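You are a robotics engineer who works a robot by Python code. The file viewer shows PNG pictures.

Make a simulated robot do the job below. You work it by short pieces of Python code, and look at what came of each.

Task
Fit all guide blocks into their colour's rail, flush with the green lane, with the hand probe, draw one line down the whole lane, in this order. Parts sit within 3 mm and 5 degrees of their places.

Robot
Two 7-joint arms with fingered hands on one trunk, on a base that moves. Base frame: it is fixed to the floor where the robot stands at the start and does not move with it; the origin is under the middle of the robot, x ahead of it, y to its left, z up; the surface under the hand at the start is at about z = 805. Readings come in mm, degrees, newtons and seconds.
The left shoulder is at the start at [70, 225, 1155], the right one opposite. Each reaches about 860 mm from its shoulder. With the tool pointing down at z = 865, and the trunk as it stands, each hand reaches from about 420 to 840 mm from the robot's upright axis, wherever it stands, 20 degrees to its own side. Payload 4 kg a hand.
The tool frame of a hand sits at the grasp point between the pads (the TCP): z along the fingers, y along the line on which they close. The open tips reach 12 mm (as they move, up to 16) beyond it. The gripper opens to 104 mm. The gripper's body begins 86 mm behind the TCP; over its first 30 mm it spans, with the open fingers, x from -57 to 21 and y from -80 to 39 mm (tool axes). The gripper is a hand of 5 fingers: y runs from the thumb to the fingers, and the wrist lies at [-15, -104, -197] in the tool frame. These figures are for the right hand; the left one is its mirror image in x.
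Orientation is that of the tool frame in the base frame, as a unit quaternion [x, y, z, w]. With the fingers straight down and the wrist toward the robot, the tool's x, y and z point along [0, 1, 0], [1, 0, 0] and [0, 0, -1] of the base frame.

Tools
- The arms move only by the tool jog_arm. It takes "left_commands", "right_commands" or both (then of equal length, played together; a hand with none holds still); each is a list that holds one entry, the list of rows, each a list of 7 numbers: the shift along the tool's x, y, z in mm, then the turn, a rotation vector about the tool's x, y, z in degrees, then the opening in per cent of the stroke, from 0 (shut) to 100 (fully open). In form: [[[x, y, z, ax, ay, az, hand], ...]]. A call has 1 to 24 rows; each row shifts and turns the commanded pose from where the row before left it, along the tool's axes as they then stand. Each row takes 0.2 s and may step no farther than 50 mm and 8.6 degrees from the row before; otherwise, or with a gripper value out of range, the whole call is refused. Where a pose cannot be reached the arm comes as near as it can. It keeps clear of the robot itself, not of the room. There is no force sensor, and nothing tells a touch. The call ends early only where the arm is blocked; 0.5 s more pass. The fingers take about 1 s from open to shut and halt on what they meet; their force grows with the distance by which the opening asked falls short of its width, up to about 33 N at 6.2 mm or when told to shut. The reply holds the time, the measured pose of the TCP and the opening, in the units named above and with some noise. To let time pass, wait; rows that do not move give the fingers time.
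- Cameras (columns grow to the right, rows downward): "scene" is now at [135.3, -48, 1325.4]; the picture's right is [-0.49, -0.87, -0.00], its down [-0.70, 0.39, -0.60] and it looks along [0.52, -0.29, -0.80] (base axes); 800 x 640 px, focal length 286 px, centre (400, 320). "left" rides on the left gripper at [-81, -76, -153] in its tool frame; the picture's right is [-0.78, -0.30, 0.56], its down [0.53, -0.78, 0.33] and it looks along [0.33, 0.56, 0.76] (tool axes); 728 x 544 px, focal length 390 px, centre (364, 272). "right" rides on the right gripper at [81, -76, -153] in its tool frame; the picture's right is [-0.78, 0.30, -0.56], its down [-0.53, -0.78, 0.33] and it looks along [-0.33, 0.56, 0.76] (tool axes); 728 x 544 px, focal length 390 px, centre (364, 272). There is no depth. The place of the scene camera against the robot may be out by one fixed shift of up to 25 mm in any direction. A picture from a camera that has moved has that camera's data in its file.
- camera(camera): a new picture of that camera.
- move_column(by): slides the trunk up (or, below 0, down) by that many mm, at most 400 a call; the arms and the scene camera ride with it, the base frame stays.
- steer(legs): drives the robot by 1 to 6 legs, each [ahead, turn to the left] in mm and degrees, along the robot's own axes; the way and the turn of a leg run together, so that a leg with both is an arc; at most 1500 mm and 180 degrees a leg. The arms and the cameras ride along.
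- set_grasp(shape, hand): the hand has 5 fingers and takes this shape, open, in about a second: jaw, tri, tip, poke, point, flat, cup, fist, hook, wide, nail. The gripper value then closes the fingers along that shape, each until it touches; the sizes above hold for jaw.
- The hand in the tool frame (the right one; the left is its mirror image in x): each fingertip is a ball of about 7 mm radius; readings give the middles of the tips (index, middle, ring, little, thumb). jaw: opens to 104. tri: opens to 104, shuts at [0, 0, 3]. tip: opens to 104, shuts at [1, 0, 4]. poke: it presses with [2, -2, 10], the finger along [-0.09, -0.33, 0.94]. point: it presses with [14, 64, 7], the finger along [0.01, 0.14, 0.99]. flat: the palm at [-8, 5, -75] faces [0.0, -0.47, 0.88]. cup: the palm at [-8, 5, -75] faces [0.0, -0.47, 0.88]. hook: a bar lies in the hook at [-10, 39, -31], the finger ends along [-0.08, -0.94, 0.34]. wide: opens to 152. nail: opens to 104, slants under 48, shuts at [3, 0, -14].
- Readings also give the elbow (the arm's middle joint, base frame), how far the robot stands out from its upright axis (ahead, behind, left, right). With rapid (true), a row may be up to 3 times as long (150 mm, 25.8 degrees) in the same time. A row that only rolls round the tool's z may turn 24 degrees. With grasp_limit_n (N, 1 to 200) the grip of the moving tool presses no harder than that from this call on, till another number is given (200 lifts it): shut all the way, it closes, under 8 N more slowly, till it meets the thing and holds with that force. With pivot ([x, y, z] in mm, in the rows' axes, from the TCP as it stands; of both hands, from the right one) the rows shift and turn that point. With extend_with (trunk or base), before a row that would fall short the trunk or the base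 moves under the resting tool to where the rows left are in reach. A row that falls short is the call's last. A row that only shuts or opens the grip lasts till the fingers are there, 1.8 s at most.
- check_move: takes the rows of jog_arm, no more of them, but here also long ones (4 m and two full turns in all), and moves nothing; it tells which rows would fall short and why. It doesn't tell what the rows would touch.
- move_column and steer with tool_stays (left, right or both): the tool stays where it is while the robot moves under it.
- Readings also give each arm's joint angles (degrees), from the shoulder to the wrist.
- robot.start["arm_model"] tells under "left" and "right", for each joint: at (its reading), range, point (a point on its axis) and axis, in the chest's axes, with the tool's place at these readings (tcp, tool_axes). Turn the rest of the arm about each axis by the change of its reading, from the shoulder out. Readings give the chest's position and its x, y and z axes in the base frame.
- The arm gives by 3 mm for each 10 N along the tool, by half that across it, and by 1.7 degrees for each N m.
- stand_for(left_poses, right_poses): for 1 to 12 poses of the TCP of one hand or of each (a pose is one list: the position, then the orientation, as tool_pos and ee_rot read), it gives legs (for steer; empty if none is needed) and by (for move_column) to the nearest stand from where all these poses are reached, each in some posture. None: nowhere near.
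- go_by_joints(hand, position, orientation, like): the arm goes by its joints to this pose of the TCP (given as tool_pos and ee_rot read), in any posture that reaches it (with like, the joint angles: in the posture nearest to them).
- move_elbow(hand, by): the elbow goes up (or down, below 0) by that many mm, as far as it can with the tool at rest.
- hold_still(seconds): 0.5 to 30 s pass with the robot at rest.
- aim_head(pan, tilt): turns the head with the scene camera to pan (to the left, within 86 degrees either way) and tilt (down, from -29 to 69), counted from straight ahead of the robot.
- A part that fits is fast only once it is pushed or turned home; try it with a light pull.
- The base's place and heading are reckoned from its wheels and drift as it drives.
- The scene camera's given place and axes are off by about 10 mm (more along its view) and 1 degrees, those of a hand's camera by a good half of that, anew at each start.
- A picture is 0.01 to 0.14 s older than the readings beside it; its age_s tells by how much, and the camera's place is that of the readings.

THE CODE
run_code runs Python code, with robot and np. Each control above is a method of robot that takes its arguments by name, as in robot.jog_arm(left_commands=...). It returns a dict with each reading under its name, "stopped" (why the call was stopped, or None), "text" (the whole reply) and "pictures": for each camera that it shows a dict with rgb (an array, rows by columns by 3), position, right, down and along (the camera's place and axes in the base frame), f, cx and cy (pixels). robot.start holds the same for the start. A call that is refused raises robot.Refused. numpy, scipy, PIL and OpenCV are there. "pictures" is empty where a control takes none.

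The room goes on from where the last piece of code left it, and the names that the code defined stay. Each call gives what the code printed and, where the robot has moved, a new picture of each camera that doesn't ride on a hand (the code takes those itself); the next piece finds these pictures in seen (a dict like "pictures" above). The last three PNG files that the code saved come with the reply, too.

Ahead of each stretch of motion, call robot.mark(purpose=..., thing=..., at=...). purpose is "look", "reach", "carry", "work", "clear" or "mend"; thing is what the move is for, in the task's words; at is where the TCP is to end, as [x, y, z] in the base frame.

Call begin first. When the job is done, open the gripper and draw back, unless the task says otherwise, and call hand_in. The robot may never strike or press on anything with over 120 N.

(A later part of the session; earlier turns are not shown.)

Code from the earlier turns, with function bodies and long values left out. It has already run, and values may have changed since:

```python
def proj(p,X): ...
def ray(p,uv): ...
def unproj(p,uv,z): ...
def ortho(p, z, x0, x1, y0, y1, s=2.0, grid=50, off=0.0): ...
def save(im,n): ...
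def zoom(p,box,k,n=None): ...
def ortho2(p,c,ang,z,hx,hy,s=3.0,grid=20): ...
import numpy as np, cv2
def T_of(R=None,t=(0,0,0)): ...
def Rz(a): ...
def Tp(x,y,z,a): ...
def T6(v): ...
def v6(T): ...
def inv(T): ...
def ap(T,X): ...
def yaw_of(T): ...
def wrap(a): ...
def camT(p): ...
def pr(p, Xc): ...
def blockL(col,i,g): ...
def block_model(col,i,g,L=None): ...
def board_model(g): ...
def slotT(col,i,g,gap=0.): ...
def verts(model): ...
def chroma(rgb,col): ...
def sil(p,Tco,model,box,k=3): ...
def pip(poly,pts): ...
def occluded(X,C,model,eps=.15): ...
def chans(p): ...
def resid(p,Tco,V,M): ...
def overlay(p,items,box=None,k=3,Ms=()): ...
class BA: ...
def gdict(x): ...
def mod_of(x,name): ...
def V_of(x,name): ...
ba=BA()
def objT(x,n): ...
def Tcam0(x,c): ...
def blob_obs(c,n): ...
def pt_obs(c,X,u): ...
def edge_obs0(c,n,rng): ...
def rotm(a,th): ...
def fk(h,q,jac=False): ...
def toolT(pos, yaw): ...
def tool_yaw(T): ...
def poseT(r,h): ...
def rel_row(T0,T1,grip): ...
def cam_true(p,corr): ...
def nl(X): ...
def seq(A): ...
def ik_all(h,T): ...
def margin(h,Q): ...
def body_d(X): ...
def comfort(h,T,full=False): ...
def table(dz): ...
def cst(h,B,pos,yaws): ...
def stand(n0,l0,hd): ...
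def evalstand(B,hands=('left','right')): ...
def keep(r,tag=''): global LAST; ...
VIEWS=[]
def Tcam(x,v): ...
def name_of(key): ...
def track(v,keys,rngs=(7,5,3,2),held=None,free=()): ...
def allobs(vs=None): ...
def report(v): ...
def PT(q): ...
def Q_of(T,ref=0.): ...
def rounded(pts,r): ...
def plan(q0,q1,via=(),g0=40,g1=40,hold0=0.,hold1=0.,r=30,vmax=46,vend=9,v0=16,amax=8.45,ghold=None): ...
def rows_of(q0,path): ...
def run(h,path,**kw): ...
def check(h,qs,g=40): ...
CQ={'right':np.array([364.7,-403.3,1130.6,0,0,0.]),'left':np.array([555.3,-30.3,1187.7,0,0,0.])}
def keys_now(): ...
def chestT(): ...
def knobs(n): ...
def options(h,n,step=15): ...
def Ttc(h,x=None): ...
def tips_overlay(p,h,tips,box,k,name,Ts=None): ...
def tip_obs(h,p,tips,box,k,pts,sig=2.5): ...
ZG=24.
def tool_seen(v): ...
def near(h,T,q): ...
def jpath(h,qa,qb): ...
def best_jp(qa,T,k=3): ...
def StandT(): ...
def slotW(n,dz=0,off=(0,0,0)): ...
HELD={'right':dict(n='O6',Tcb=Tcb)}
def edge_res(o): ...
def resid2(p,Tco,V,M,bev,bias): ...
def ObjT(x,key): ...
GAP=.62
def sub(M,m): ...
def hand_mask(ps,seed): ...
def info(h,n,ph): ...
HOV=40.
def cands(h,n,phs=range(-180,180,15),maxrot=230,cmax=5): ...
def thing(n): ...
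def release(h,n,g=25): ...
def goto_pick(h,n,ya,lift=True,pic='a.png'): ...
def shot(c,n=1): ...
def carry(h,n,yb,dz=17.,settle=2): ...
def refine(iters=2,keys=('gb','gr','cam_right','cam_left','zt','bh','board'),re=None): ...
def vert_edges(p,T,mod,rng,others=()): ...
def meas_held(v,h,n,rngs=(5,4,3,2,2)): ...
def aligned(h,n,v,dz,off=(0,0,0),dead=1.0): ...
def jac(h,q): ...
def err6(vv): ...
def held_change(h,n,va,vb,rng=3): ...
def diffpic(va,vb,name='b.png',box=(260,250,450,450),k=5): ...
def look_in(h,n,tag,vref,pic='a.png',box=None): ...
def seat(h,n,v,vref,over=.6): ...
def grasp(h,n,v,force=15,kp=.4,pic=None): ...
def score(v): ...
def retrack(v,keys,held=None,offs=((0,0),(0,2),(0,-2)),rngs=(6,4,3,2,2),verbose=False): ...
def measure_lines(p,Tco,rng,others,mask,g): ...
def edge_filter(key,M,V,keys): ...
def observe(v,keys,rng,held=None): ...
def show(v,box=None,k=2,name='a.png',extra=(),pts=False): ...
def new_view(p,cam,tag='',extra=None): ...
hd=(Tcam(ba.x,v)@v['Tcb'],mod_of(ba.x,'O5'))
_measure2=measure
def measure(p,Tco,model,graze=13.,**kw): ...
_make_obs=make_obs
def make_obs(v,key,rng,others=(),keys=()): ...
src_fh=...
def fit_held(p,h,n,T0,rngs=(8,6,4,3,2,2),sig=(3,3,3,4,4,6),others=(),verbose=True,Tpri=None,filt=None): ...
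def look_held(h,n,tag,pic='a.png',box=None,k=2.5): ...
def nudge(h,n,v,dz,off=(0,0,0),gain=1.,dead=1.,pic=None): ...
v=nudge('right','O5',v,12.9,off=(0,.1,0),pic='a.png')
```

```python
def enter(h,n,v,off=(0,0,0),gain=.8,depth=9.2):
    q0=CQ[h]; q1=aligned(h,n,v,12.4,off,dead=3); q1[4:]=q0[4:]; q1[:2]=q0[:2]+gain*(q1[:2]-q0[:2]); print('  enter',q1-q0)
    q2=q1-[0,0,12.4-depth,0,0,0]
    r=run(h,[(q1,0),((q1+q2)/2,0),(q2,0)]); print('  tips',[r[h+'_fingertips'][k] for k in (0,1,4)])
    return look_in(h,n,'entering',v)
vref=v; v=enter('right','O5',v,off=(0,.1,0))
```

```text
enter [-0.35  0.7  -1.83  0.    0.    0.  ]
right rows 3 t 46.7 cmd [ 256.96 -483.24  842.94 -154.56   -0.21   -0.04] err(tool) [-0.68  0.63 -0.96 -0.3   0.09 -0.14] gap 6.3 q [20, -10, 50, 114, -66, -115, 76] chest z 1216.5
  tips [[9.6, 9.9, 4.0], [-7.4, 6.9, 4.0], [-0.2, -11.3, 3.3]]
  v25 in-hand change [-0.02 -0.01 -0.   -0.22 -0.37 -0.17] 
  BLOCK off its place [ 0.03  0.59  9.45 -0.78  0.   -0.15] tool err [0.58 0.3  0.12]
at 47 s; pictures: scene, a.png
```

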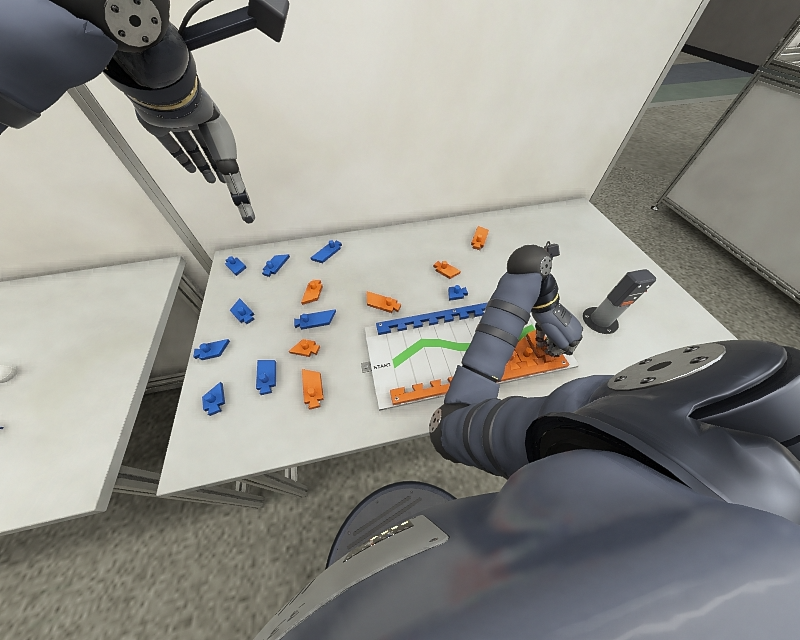

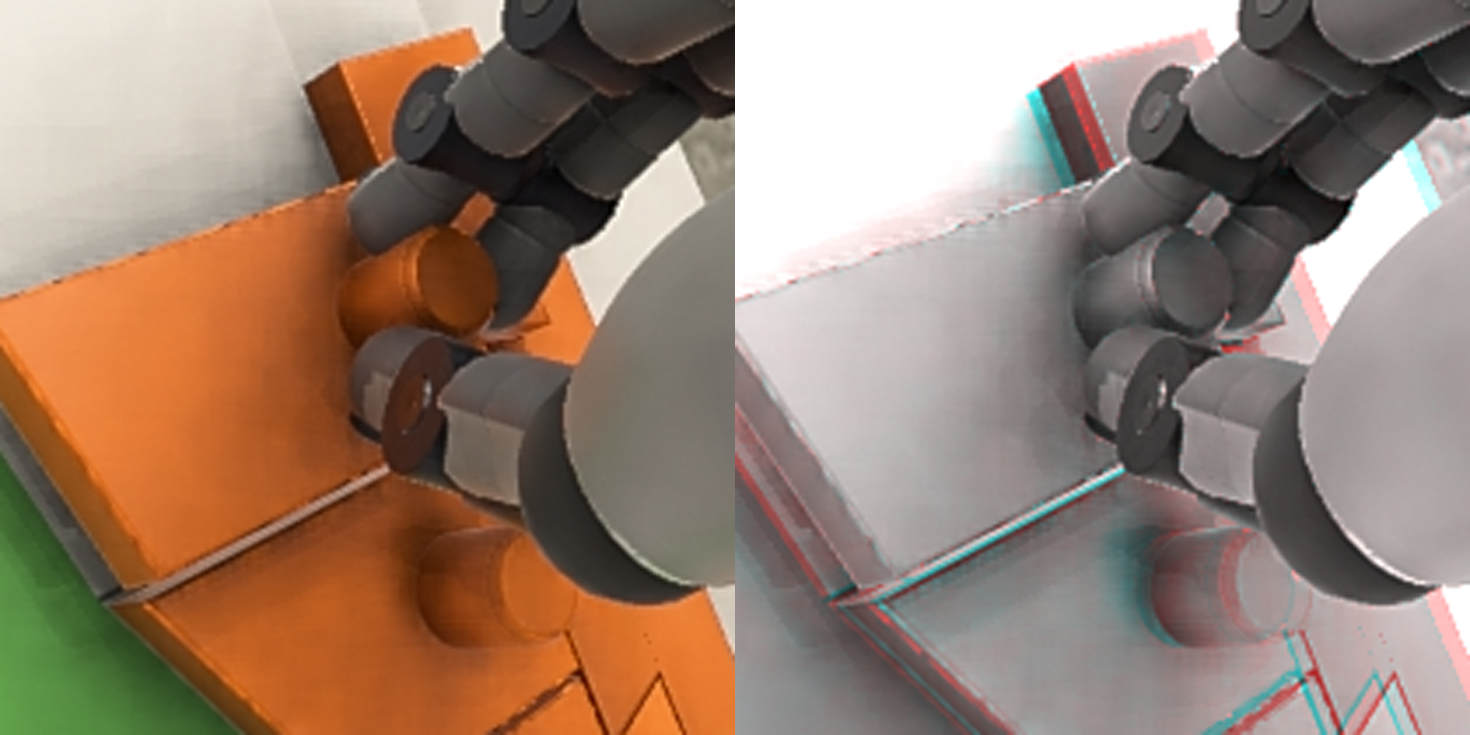

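```python
v=seat('right','O5',v,vref)
print(cands('right','O7',range(-165,31,15)))
```

```text
right rows 2 t 47.5 cmd [ 257.08 -482.91  832.89 -154.56   -0.21   -0.04] err(tool) [ 0.    0.21 -2.71 -0.24  0.18 -0.14] gap 6.6 q [19, -10, 50, 113, -65, -114, 78] chest z 1216.8
  tips [[9.6, 9.9, 4.0], [-7.4, 6.9, 4.0], [-0.2, -11.3, 3.3]]
  v26 in-hand change [-0.19  0.06  0.5   0.91 -0.52 -0.88] 
  BLOCK off its place [ 0.07  0.55  1.22  0.48 -0.11 -0.86] tool err [0.41 0.36 1.41]
[(-135, -115, 28, 183, 1.5, 0.44), (-120, -100, 43, 198, 0.2, 0.46), (-105, -85, 58, 213, 0.1, 0.31), (-105, -85, -302, 285, 0.1, 0.31), (-90, -70, 73, 228, 0.0, 0.31), (-90, -70, -287, 300, 0.0, 0.31), (-75, -55, 88, 243, 0.0, 0.27), (-60, -40, 103, 258, 0.0, 0.33), (-45, -25, 118, 273, 0.0, 0.3), (-30, -10, 133, 288, 0.0, 0.29), (-15, 5, 148, 303, 0.0, 0.26), (0, 20, 163, 318, 0.0, 0.26), (15, 35, 178, 333, 0.0, 0.27), (30, 50, 193, 348, 0.5, 0.33)]
at 47 s; pictures: scene, a.png
```

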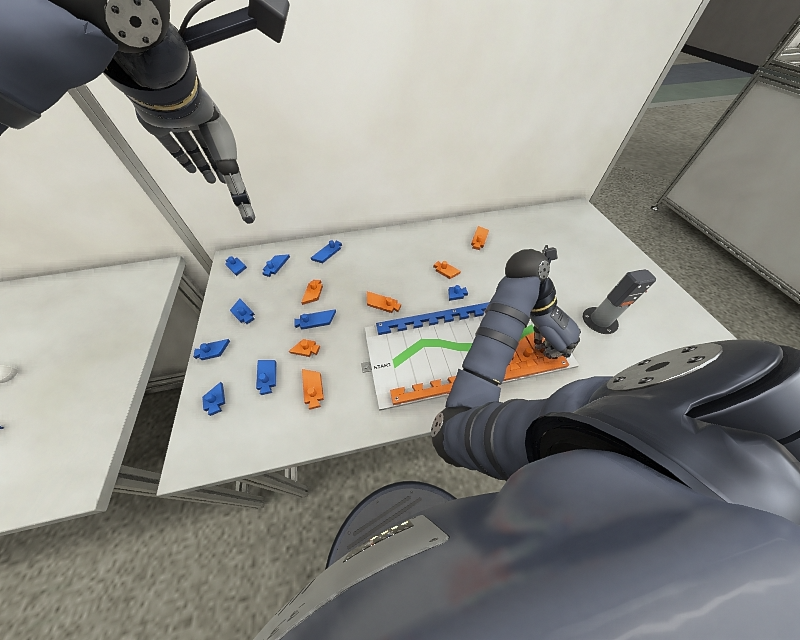

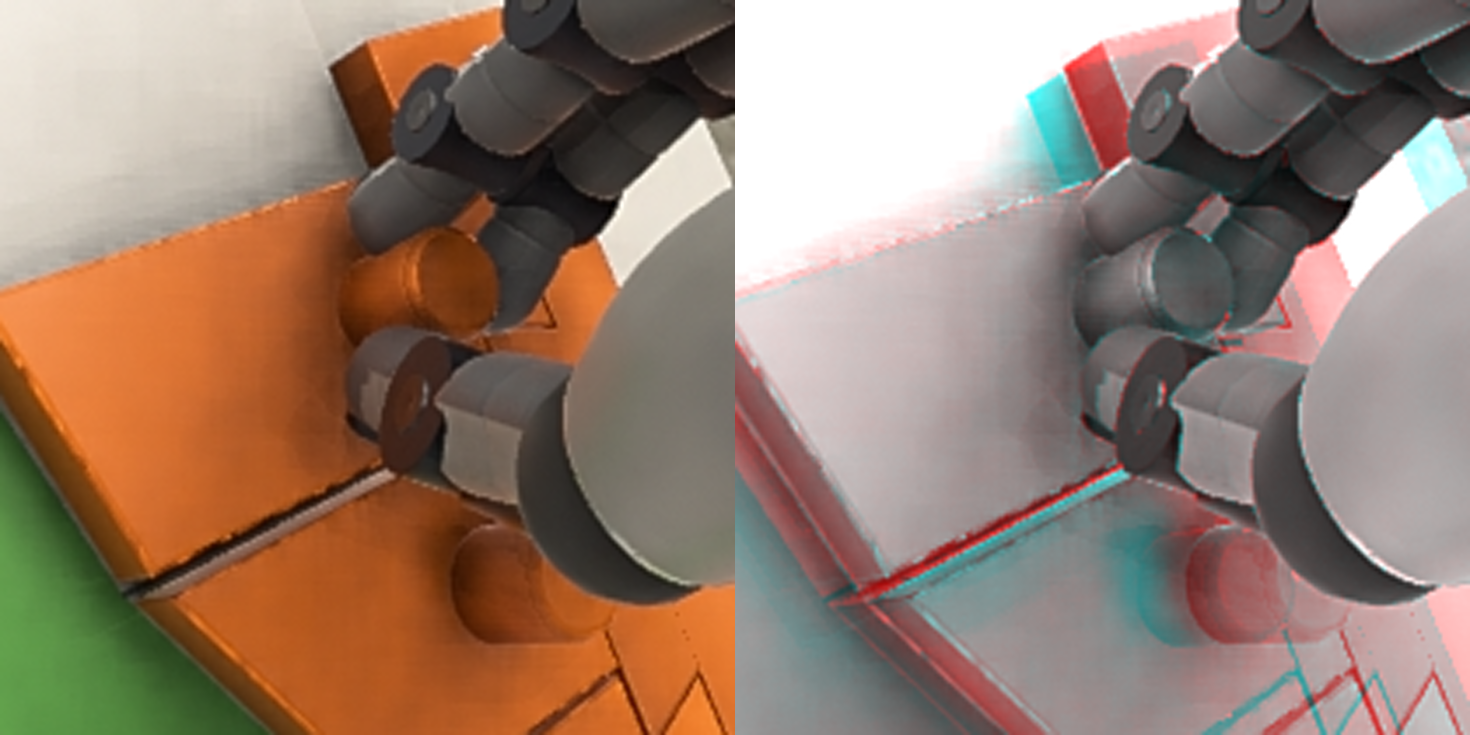

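```python
release('right','O5')
v=goto_pick('right','O7',-55,pic=None)
vg=grasp('right','O7',v,pic='b.png')
v=carry('right','O7',88,dz=16,settle=3)
```

```text
right rows 1 t 49.0 cmd [ 257.08 -482.91  832.89 -154.56   -0.21   -0.04] err(tool) [-0.27 -0.15 -0.41 -0.14  0.12 -0.14] gap 30.8 q [19, -10, 50, 113, -64, -114, 78] chest z 1216.7
right rows 13 t 52.2 cmd [ 604.   -449.33  865.72  -55.      0.      0.  ] err(tool) [-0.07  1.14  2.12 -0.03  0.11 -0.02] gap 39.5 q [31, 13, 11, 82, -18, -85, 37] chest z 1216.7
v27 right hover O7 [-0.25  0.96  1.22  0.05 -0.02  0.05] board:55/0.32 O7:114/0.17 O9:59/0.13 B9:51/0.39
  tool seen - cmd [ 0.57 -0.21 -3.02  0.05 -0.15  0.08]
right rows 4 t 54.6 cmd [ 603.34 -449.3   826.93  -55.      0.      0.  ] err(tool) [-0.74  0.82  2.63 -0.07 -0.14 -0.06] gap 10.7 q [28, 12, 11, 78, -18, -80, 39] chest z 1216.7
  tips [[8.1, 10.6, 3.5], [-8.8, 10.0, 3.2], [0.6, -11.7, 2.3]]
v28 right grasp O7 [-0.04 -0.42  0.63  0.07  0.06  0.1 ] O9:75/0.16 B9:43/0.43
  held n 170 res 0.12 inl 162 d [ 0.33 -1.27 -0.09  0.33  0.07 -1.12] sd [0.17 0.18 0.3  0.32 0.31 0.18] maxe 0.8
  knob foot in tool [ 0.08  1.3  23.24] sz 0.39 tool err [ 0.51  0.05 -2.07]
right rows 23 t 59.3 cmd [ 303.52 -332.18  850.07   90.01    0.      0.  ] err(tool) [ 1.12 -1.02 -0.53 -0.    0.11 -0.22] gap 9.8 q [-19, 45, 18, 117, 86, -95, -76] chest z 1216.9
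  tips [[9.2, 10.3, 4.3], [-8.8, 10.0, 3.2], [0.0, -11.9, 1.5]]
  held n 95 res 0.14 inl 89 d [-0.17 -0.33 -0.03  2.21  0.1   2.4 ] sd [0.16 0.16 0.23 0.51 0.43 0.23] maxe 0.8
v29 right over slot [ 0.34  0.73  0.03 -0.03 -0.06 -0.06] board:578/0.27 lines:54/0.11 O1:70/0.28 O6p:39/1.25 B4:42/0.30 B5:30/0.35 B7:42/0.30 B8:55/0.33
  BLOCK off its place [ 0.13  2.44 15.16  2.75  0.11  2.61] tool err [-0.67 -1.1  -0.75 -0.09  0.12  0.21] view sd [0.08 0.08 0.08]
at 59 s; pictures: scene, b.png, a.png
```

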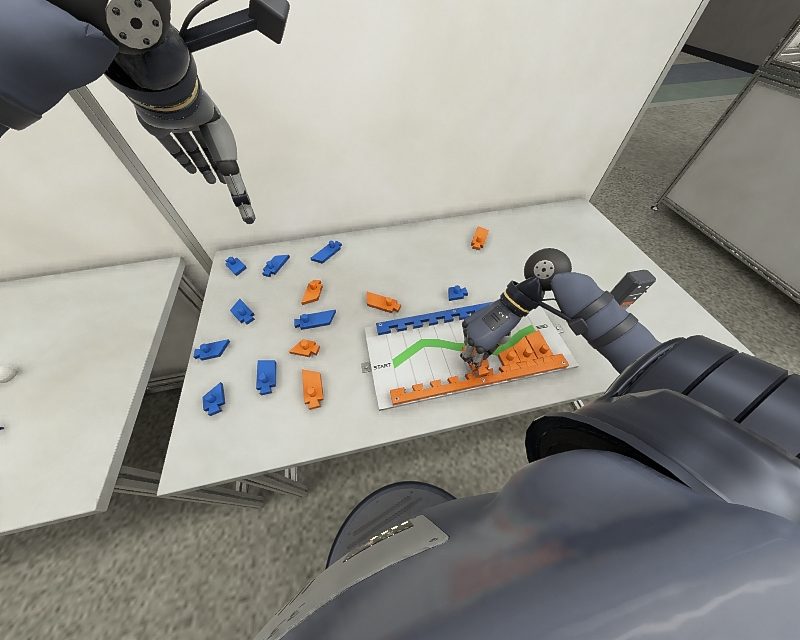

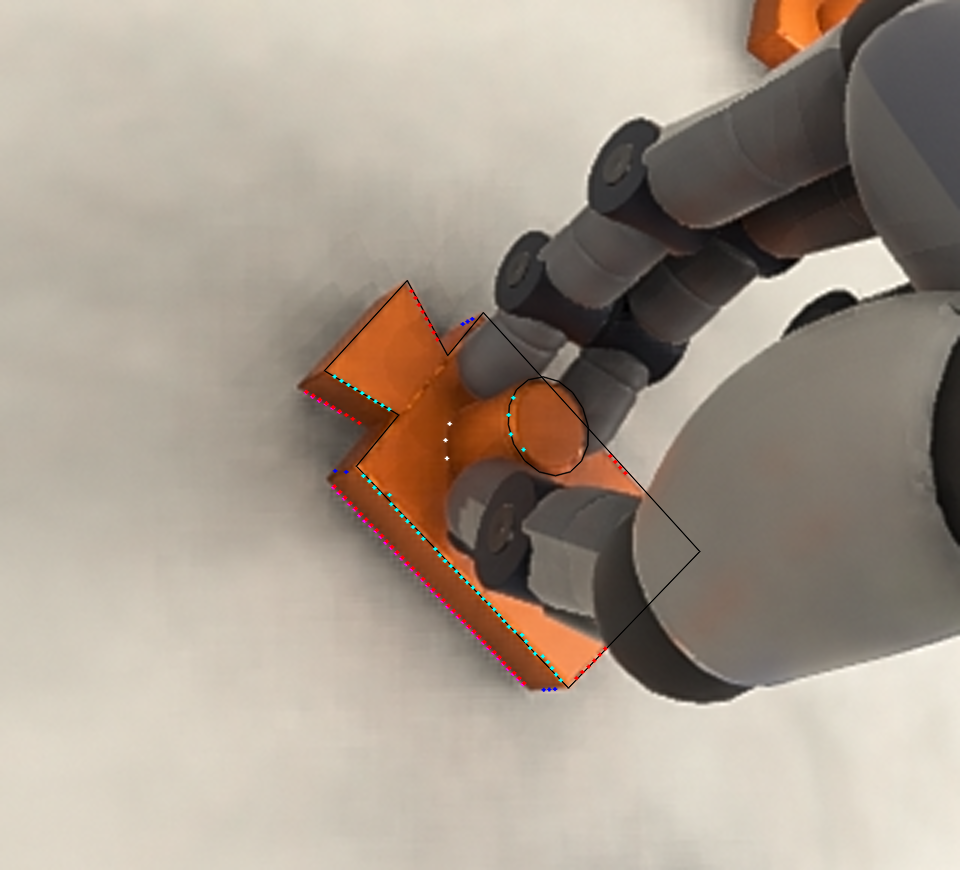

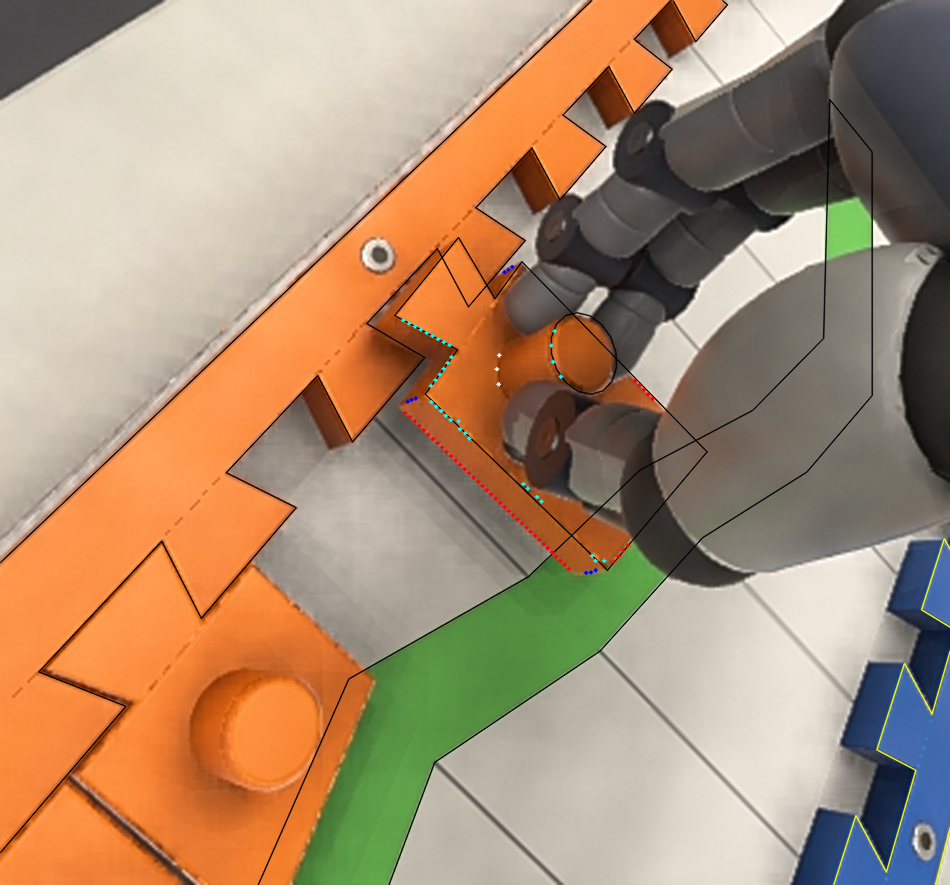

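```python
def fit_placed(v,rngs=(4,3,2),verbose=True):
    for rng in rngs:
        observe(v,v['keys'],rng,v['held']); ks=[o['n'] for o in v['obs'] if o['n'].endswith('p')]
        if not ks: return
        ba.solve(free=ks,obs=[o for o in allobs() if o['n'] in ks],iters=3)
    observe(v,v['keys'],2,v['held'])
    if verbose: print('  placed',' '.join('%s %s'%(k,ba.x[k]+[GAP,0,0]) for k in ks))
fit_placed(v); refine(iters=1,keys=('gb','gr','cam_right','zt','zp','bh','board','O6p','O8p')); report(v)
meas_held(v,'right','O7'); print(v['Mh']['e']); print(v6(inv(slotW('O7',0,(-GAP,0,0)))@Tcam(ba.x,v)@v['Tcb']))
v=nudge('right','O7',v,13.2,dead=.7,pic='a.png')
```

```text
placed O6p [ 0.16 -0.92  0.57]
gb [38.85 15.03 23.79 14.03 10.65 15.4   7.82 18.71 -1.65] [0.05 0.16 0.15 0.04 0.06 0.04 0.04 0.08 0.05]
gr [ 74.03  11.73  29.8  199.9   16.2   24.81  13.8   12.09] [0.02 0.03 0.03 0.04 0.06 0.06 0.02 0.03]
cam_right [-3.72  3.57 -2.87 -0.04 -0.48 -0.14] [0.48 0.35 0.71 0.05 0.03 0.06]
zt [801.79] [0.88]
zp [0.86] [0.15]
bh [9.09] [0.08]
board [ 358.87 -347.55  -16.7 ] [0.23 0.2  0.07]
O6p [-0.7  -0.61  0.72] [0.09 0.12 0.27]
O8p [-0.14 -0.64  0.14] [0.15 0.26 0.21]
v29 right over slot [ 0.26  0.59 -0.01 -0.02 -0.06 -0.07] board:579/0.26 lines:54/0.12 O1:70/0.29 O6p:41/0.15 B4:42/0.26 B5:31/0.29 B7:42/0.27 B8:55/0.31
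  held n 95 res 0.14 inl 89 d [-0.17 -0.31 -0.04  2.17  0.07  2.42] sd [0.16 0.16 0.23 0.51 0.43 0.23] maxe 0.8
{(0, 1): (16, 0.0), (0, 5): (3, -0.1), (1, 0): (4, 0.1), (1, 5): (3, -0.1), (2, 0): (5, -0.2), (3, 5): (3, 0.0), (6, 1): (9, -0.1), (7, 1): (6, -0.1), (8, 0): (38, 0.0), (8, 2): (1, -0.0), (16, 1): (4, -0.0), (16, 3): (3, 0.0)}
[ 0.13  2.46 15.16  2.7   0.07  2.63]
  nudge [ 0.36  0.87 -1.97 -2.63 -1.93 -0.55]
right rows 2 t 60.1 cmd [ 303.88 -331.32  848.1    87.39   -1.93   -0.55] err(tool) [-0.93 -0.27  0.8  -0.03  0.14 -0.43] gap 9.8 q [-20, 44, 20, 117, 87, -94, -76] chest z 1216.9
  held n 110 res 0.14 inl 109 d [-0.26 -0.3  -0.03  1.89 -0.05  2.44] sd [0.14 0.16 0.22 0.46 0.41 0.22] maxe 0.9
v30 right at slot [-0.06 -0.62 -0.36  0.03 -0.   -0.03] board:582/0.21 lines:51/0.11 O1:70/0.27 O6p:42/0.20 B4:37/0.33 B5:30/0.24 B7:39/0.24 B8:53/0.31
  BLOCK off its place [-0.71 -0.79 12.8   0.34 -0.15  0.12] tool err [ 0.06 -0.53 -1.18  0.02  0.19  0.32] view sd [0.08 0.07 0.08]
at 60 s; pictures: scene, a.png
```

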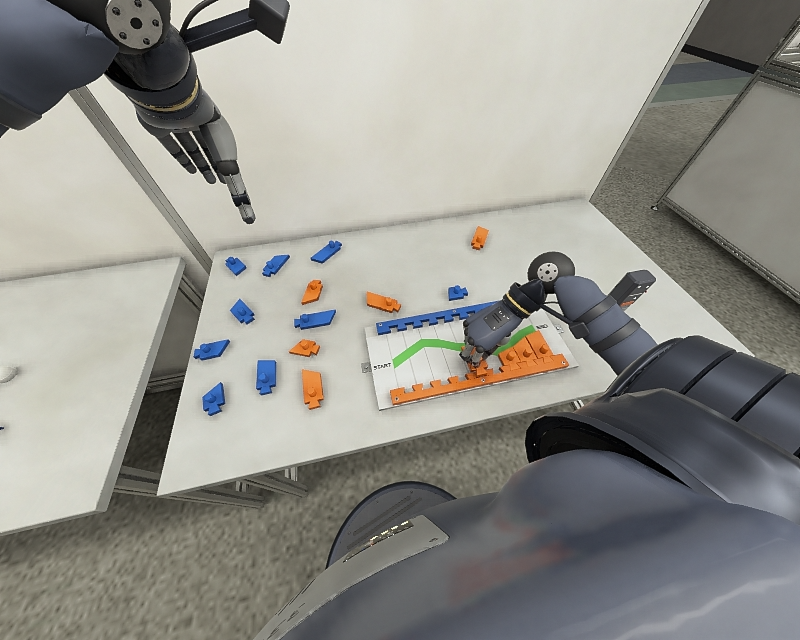

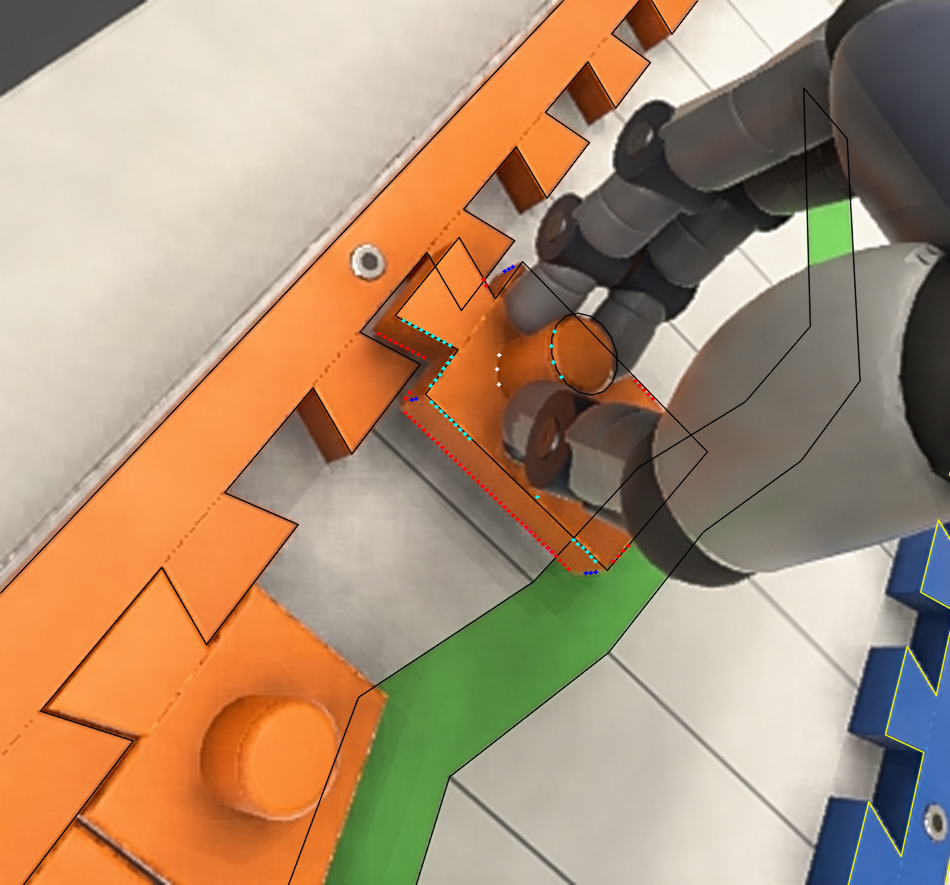

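```python
vref=v; v=enter('right','O7',v,gain=.9)
```

```text
enter [-0.83 -0.52 -0.42 -0.12  0.    0.  ]
right rows 3 t 60.9 cmd [ 303.05 -331.84  844.48   87.27   -1.93   -0.55] err(tool) [ 0.57 -1.69 -0.08 -0.03  0.25  0.25] gap 9.8 q [-21, 43, 20, 116, 86, -94, -77] chest z 1216.9
  tips [[9.2, 10.3, 4.3], [-8.8, 10.0, 3.2], [0.0, -11.9, 1.5]]
  v31 in-hand change [ 0.1   0.06  0.04  0.08  0.17 -0.09] 
  BLOCK off its place [ 0.11  0.24  9.35  0.43 -0.01 -0.49] tool err [-0.18 -0.85 -1.01]
at 61 s; pictures: scene, a.png
```

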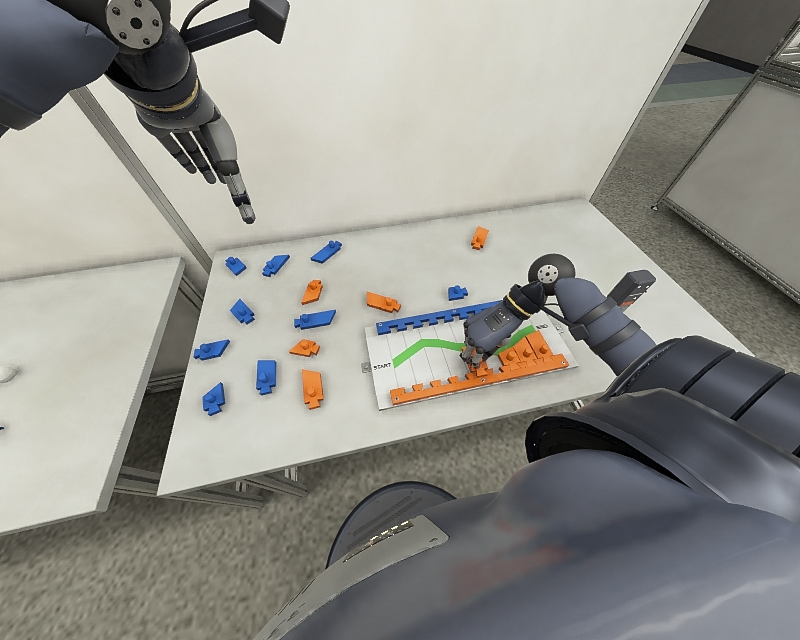

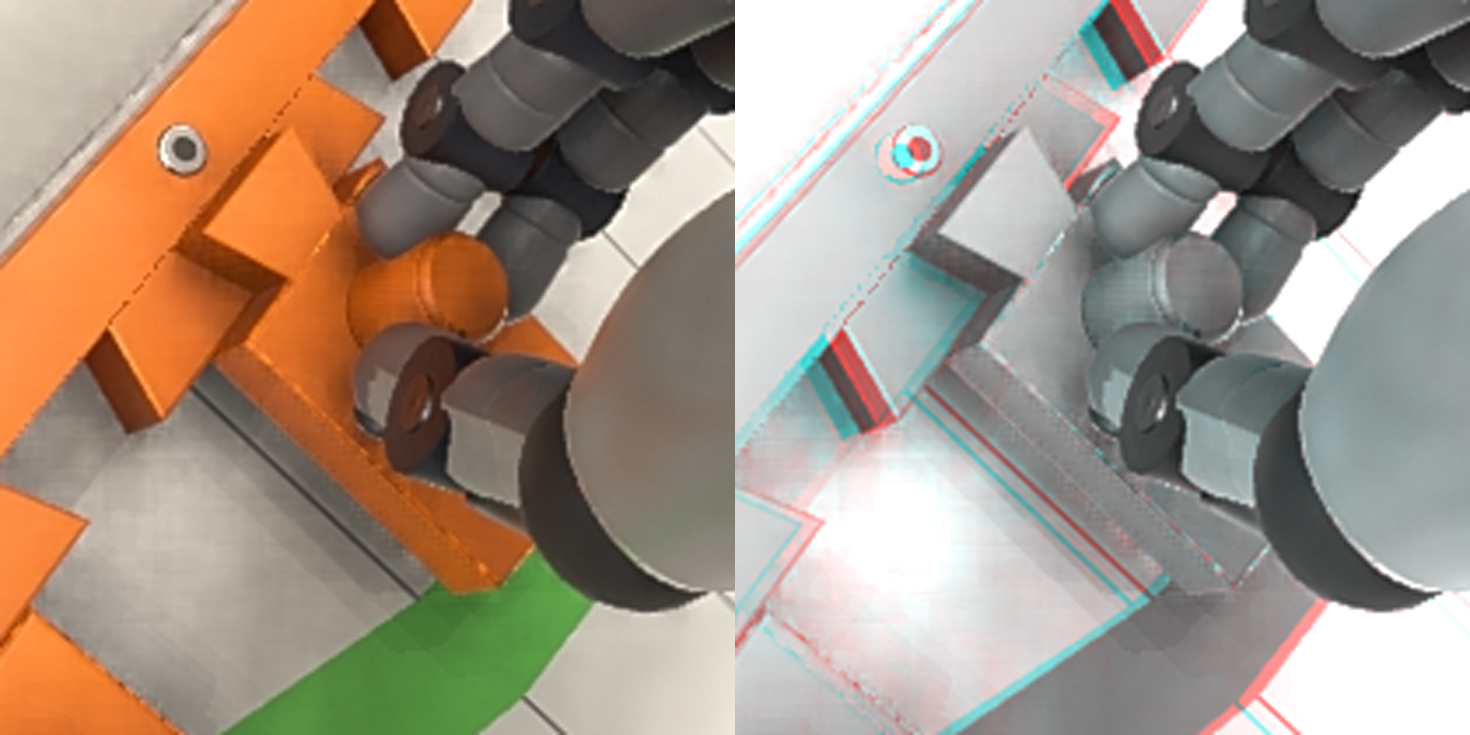

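```python
def seat(h,n,v,vref,zf=.55,off=(0,0,0),pic='a.png'):
    e=v6(v['e'])-[off[0],off[1],0,0,0,off[2]]; dyaw=-.7*e[5]; dl=np.r_[-.6*e[0],-.6*e[1]-15.4*np.radians(dyaw),0]
    dw=(inv(StandT())@slotW(n))[:3,:3]@dl; q0=CQ[h]; dz=e[2]-zf
    q1=q0+np.r_[dw[:2],-.65*dz,dyaw,0,0]; q2=q0+np.r_[dw[:2],-dz,dyaw,0,0]
    robot.mark(purpose='work',thing=thing(n),at=[float(a) for a in q2[:3]])
    r=run(h,[(q1,0),(q2,0)])
    return look_in(h,n,'seated',vref,pic=pic)
v=seat('right','O7',v,vref)
Ta,Tb=knobs('O9'); up=np.array([0,0,1,0,0,0.]); print(Ta[:3,3],yaw_of(Ta),Tb[:3,3])
for ya in (-50,-40,-30,-20):
    qa=np.r_[Ta[:2,3],Ta[2,3]+ZG,ya,0,0]; qb=np.r_[Tb[:2,3],Tb[2,3]+ZG,ya+wrap(yaw_of(Tb)-yaw_of(Ta)),0,0]
    print(ya,check('right',[CQ['right']+up*35,qa+up*HOV,qa,qa+up*50,qb+up*44,qb+up*16,qb])[:260])
```

```text
right rows 2 t 61.6 cmd [ 303.18 -331.63  835.68   87.61   -1.93   -0.55] err(tool) [-1.18 -1.52 -0.16 -0.26  0.25 -0.09] gap 9.9 q [-20, 43, 18, 115, 86, -93, -78] chest z 1217.0
  v32 in-hand change [ 0.28 -0.31  0.24 -0.04  0.73 -0.72] 
  BLOCK off its place [-0.85 -0.19  0.82  0.22  0.5  -0.59] tool err [ 0.62 -1.37 -0.8 ]
[ 648.31 -610.79  801.79] 129.16205849854552 [ 325.7  -254.08  810.89]
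-50 right hand would fall short: row 10, 11, 12 (row 10: joint 4 at its end (1 is at the shoulder); short by 50.0 mm and 3.0 degrees; another posture of the arm reaches the last pose; with extend_with the robot looks for a place from which the rows are in reach)
-40 right hand would fall short: row 10, 11 (row 10: joint 4 at its end (1 is at the shoulder); short by 47.0 mm and 3.0 degrees; another posture of the arm reaches the last pose; with extend_with the robot looks for a place from which the rows are in reach)
-30 right hand would fall short: row 9, 10 (row 9: joint 4 at its end (1 is at the shoulder); short by 37.0 mm and 3.0 degrees; another posture of the arm reaches the last pose; with extend_with the robot looks for a place from which the rows are in reach)
-20 right hand would fall short: row 9 (row 9: joint 4 at its end (1 is at the shoulder); short by 23.0 mm and 2.0 degrees; another posture of the arm reaches the last pose; with extend_with the robot looks for a place from which the rows are in reach)
at 62 s; pictures: scene, a.png
```

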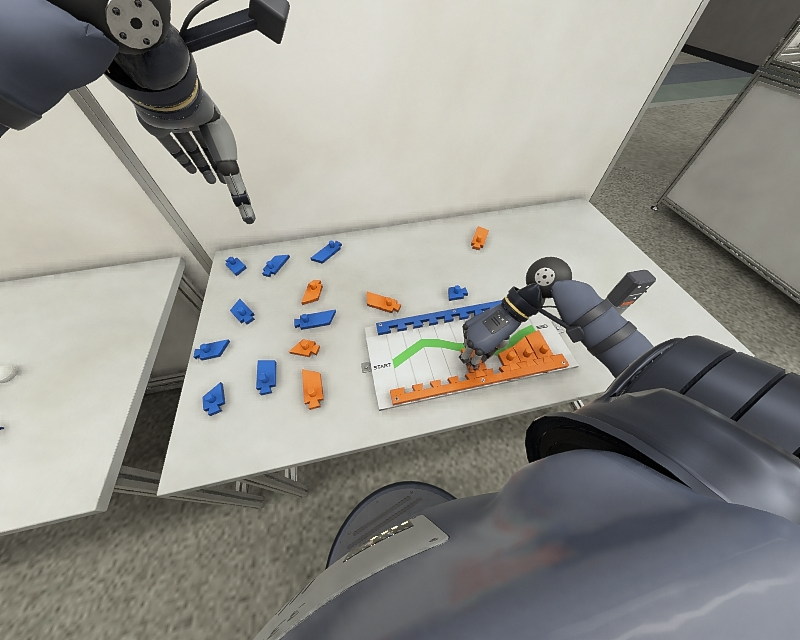

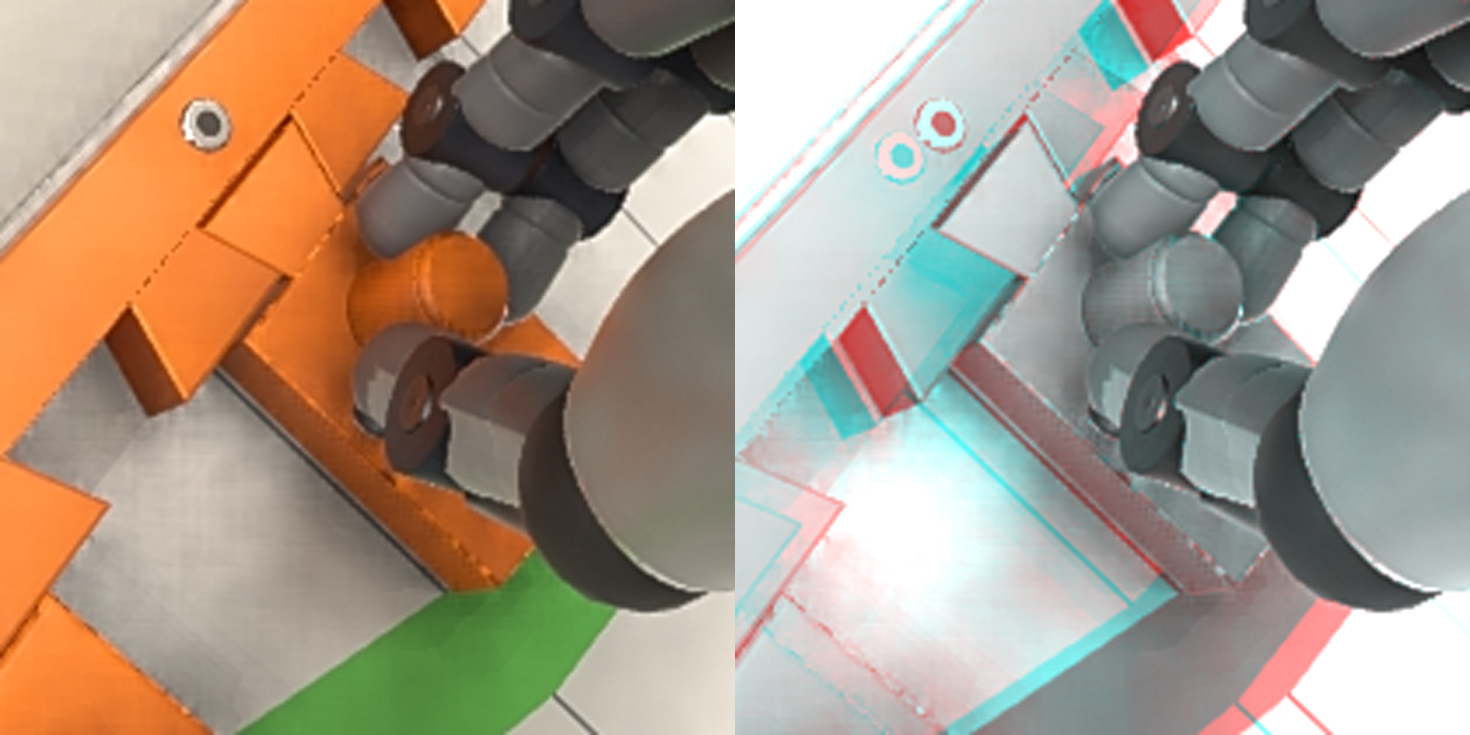

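```python
qa=np.r_[Ta[:2,3],Ta[2,3]+ZG,-32,0,0]; qb=np.r_[Tb[:2,3],Tb[2,3]+ZG,-32+wrap(yaw_of(Tb)-yaw_of(Ta)),0,0]
t=check('right',[CQ['right']+up*35,qa+up*HOV,qa,qb+up*(41-55),qb+up*(16-55),qb-up*55]); print(t[:260])
assert t.startswith('every')
release('right','O7')
v=goto_pick('right','O9',-32,pic=None)
vg=grasp('right','O9',v,pic='b.png')
```

```text
every row is in reach
right rows 1 t 63.1 cmd [ 303.18 -331.63  835.68   87.61   -1.93   -0.55] err(tool) [-1.19 -1.82  0.03  0.08  0.13  0.02] gap 28.6 q [-20, 43, 18, 115, 86, -93, -78] chest z 1216.9
right rows 15 t 66.8 cmd [ 648.31 -610.79  865.79  -32.      0.      0.  ] err(tool) [ 0.92  2.24 -2.91 -0.1  -0.06 -0.05] gap 39.7 q [48, 37, -2, 42, 21, -59, 7] chest z 1216.9
v33 right hover O9 [-0.21 -1.36  0.36  0.07 -0.    0.01] O9:92/0.12
  tool seen - cmd [ 1.21  1.08  2.31  0.11  0.06 -0.09]
right rows 4 t 69.3 cmd [ 647.43 -611.46  824.87  -32.      0.      0.  ] err(tool) [ 1.37  1.7  -2.33 -0.04 -0.16 -0.05] gap 7.1 q [48, 36, -2, 35, 21, -52, 5] chest z 1216.9
  tips [[9.3, 9.5, 4.4], [-8.8, 9.7, 4.6], [0.1, -12.0, 3.0]]
v34 right grasp O9 [0. 0. 0. 0. 0. 0.] 
  held n 100 res 0.08 inl 98 d [-1.45  0.11  0.01  0.01  0.05  0.41] sd [0.26 0.25 0.54 0.33 0.28 0.19] maxe 0.8
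  knob foot in tool [-0.9   1.32 23.94] sz 0.60 tool err [1.11 0.93 0.88]
at 69 s; pictures: scene, b.png
```

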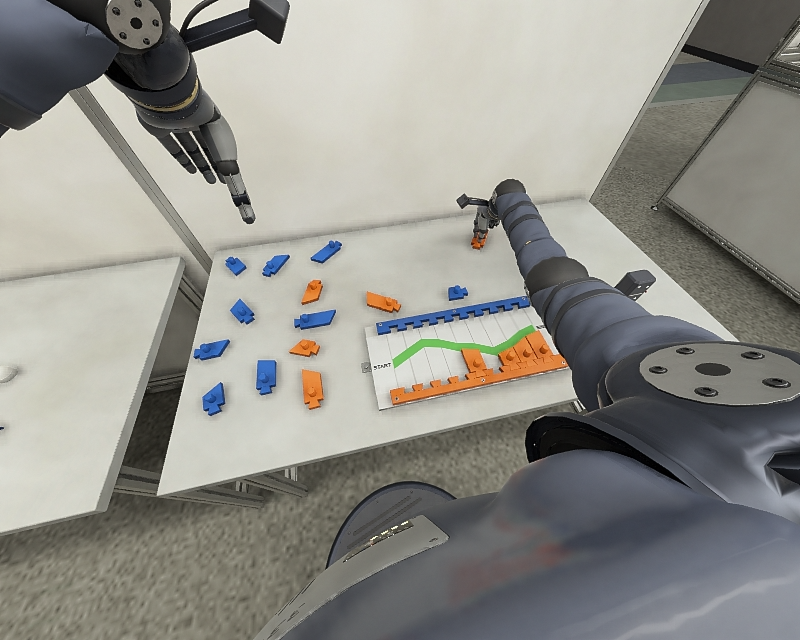

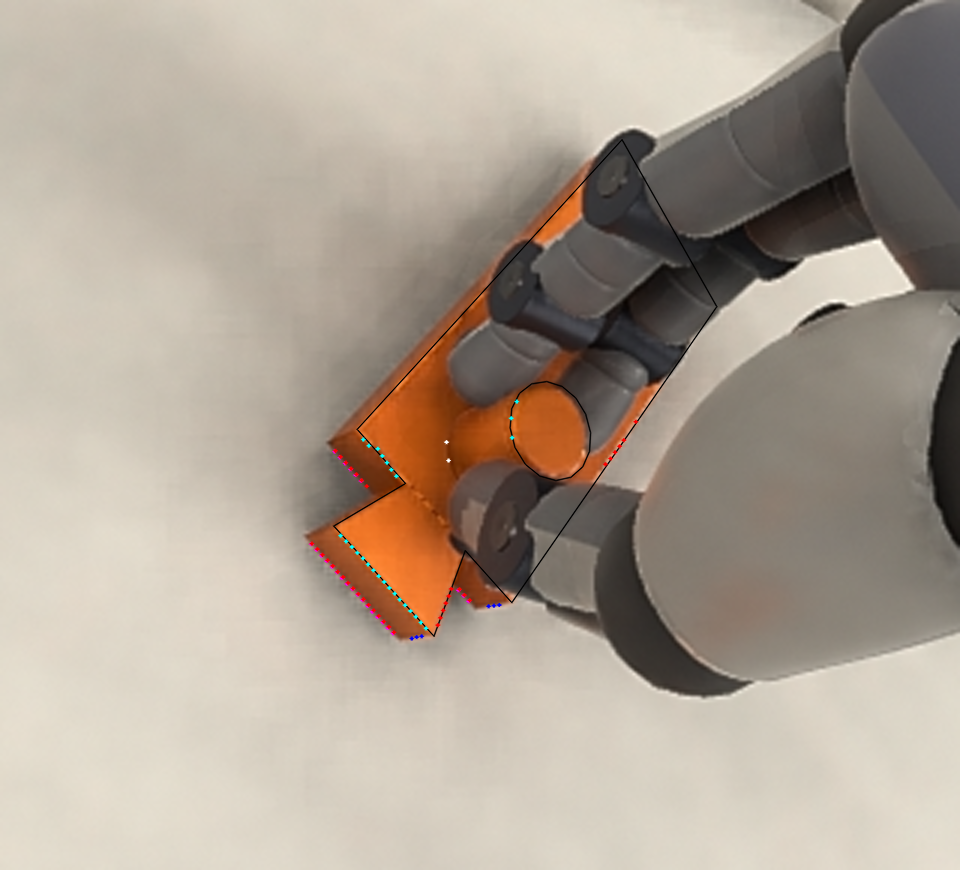

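```python
GRZ=7.
exec(src_fh.replace("step=2.5,others=oth)","step=2.5,others=oth,graze=GRZ)"))
T,M=fit_held(vg['p'],'right','O9',inv(Tcam(ba.x,vg))@ObjT(ba.x,'O9'),sig=(3,3,.5,.4,.4,6)); print(M['e'])
HELD['right']=dict(n='O9',Tcb=T,Tg=T); save(overlay(vg['p'],[(T,mod_of(ba.x,'O9'))],(280,220,460,420),5,[M]),'b.png')
Ta,Tb=knobs('O9')
robot.mark(purpose='carry',thing=thing('O9'),at=[float(Tb[0,3]),float(Tb[1,3]),835.])
r=keep(robot.move_column(by=55)); print(r['right_tool_pos'],r['left_tool_pos'],r['chest position'])
for h in CQ: CQ[h][2]+=55
def carry(h,n,yb,dz=16.,settle=3,lift=True,pic='a.png'):
    q0=CQ[h]; Ttb=Ttc(h)@HELD[h]['Tcb']; S=inv(StandT())@slotW(n,dz,(-GAP,0,0))
    q1=Q_of(S@inv(Ttb),yb); q1[4:]=0
    Tk=PT(q1)@Ttb; q1[:3]+=S[:3,3]-Tk[:3,3]
    zt=q1[2]-dz+44
    path=plan(q0,q1,via=([np.r_[q0[:2],zt]] if lift else [])+[np.r_[q1[:2],zt]],g0=0,g1=0,hold0=30 if lift else 0,hold1=24,r=18,vend=6,v0=18)
    path+=[(q1,0)]*(settle if len(path)+settle<=24 or len(path)>24 else 24-len(path))
    robot.mark(purpose='carry',thing=thing(n),at=[float(a) for a in q1[:3]-[0,0,dz]])
    r=run(h,path); print('  gap',r[h+'_finger_gap'],'elbow',r[h+'_elbow'])
    v=look_held(h,n,'over slot',pic=pic); fit_placed(v); print(' ',v['Mh']['e']); return v
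v=carry('right','O9',2,lift=False)
```

```text
held n 179 res 0.10 inl 172 d [-1.42  0.07  0.08  0.01  0.05  0.45] sd [0.18 0.15 0.36 0.29 0.28 0.09] maxe 0.8
{(0, 0): (6, 0.1), (0, 5): (3, 0.0), (2, 1): (24, 0.2), (3, 1): (7, 0.0), (5, 1): (17, 0.0), (6, 0): (6, 0.1), (6, 5): (3, -0.2), (10, 0): (38, 0.0), (10, 2): (17, -0.0), (11, 0): (7, -0.0), (11, 2): (6, -0.0), (13, 0): (17, -0.0), (13, 2): (17, 0.0), (15, 0): (3, 0.0), (15, 2): (3, 0.0), (16, 1): (3, -0.1), (16, 3): (2, 0.1)}
[648.6, -610.5, 881.0] [555.5, -30.7, 1242.6] [1.2, 0.3, 1268.4]
right rows 16 t 73.8 cmd [ 324.97 -253.45  850.78    1.82    0.      0.  ] err(tool) [-1.44  2.68 -0.52 -0.08 -0.24  0.04] gap 7.2 q [-32, 26, -1, 137, 10, -66, 19] chest z 1268.4
  gap 7.2 elbow [-65.7, -368.6, 1004.9]
  held n 128 res 0.13 inl 123 d [-0.54 -0.07  0.03 -0.84 -2.88 -1.24] sd [0.13 0.15 0.23 0.39 0.38 0.11] maxe 1.0
v35 right over slot [ 0.69  0.07  0.06 -0.01 -0.03 -0.07] board:732/0.14 lines:104/0.13 O4:100/0.16 O6p:44/0.50 O7p:42/1.02
  BLOCK off its place [-2.14 -0.18 16.79 -0.71 -2.66 -1.29] tool err [ 2.29 -1.15  0.09 -0.26 -0.07 -0.05] view sd [0.11 0.08 0.06]
  placed O6p [-0.09 -0.57  0.77] O7p [-0.93  0.12 -0.42]
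  {(0, 0): (5, -0.0), (0, 5): (3, 0.1), (2, 1): (4, 0.1), (3, 1): (7, -0.0), (5, 1): (17, -0.1), (6, 0): (4, 0.2), (6, 5): (3, -0.3), (10, 0): (37, 0.1), (10, 2): (6, -0.1), (11, 0): (7, 0.1), (11, 2): (4, -0.0), (12, 4): (4, -0.3), (13, 0): (16, 0.1), (15, 0): (2, 0.0), (15, 2): (3, 0.1), (16, 1): (3, -0.3), (16, 3): (3, 0.1)}
at 74 s; pictures: scene, b.png, a.png
```

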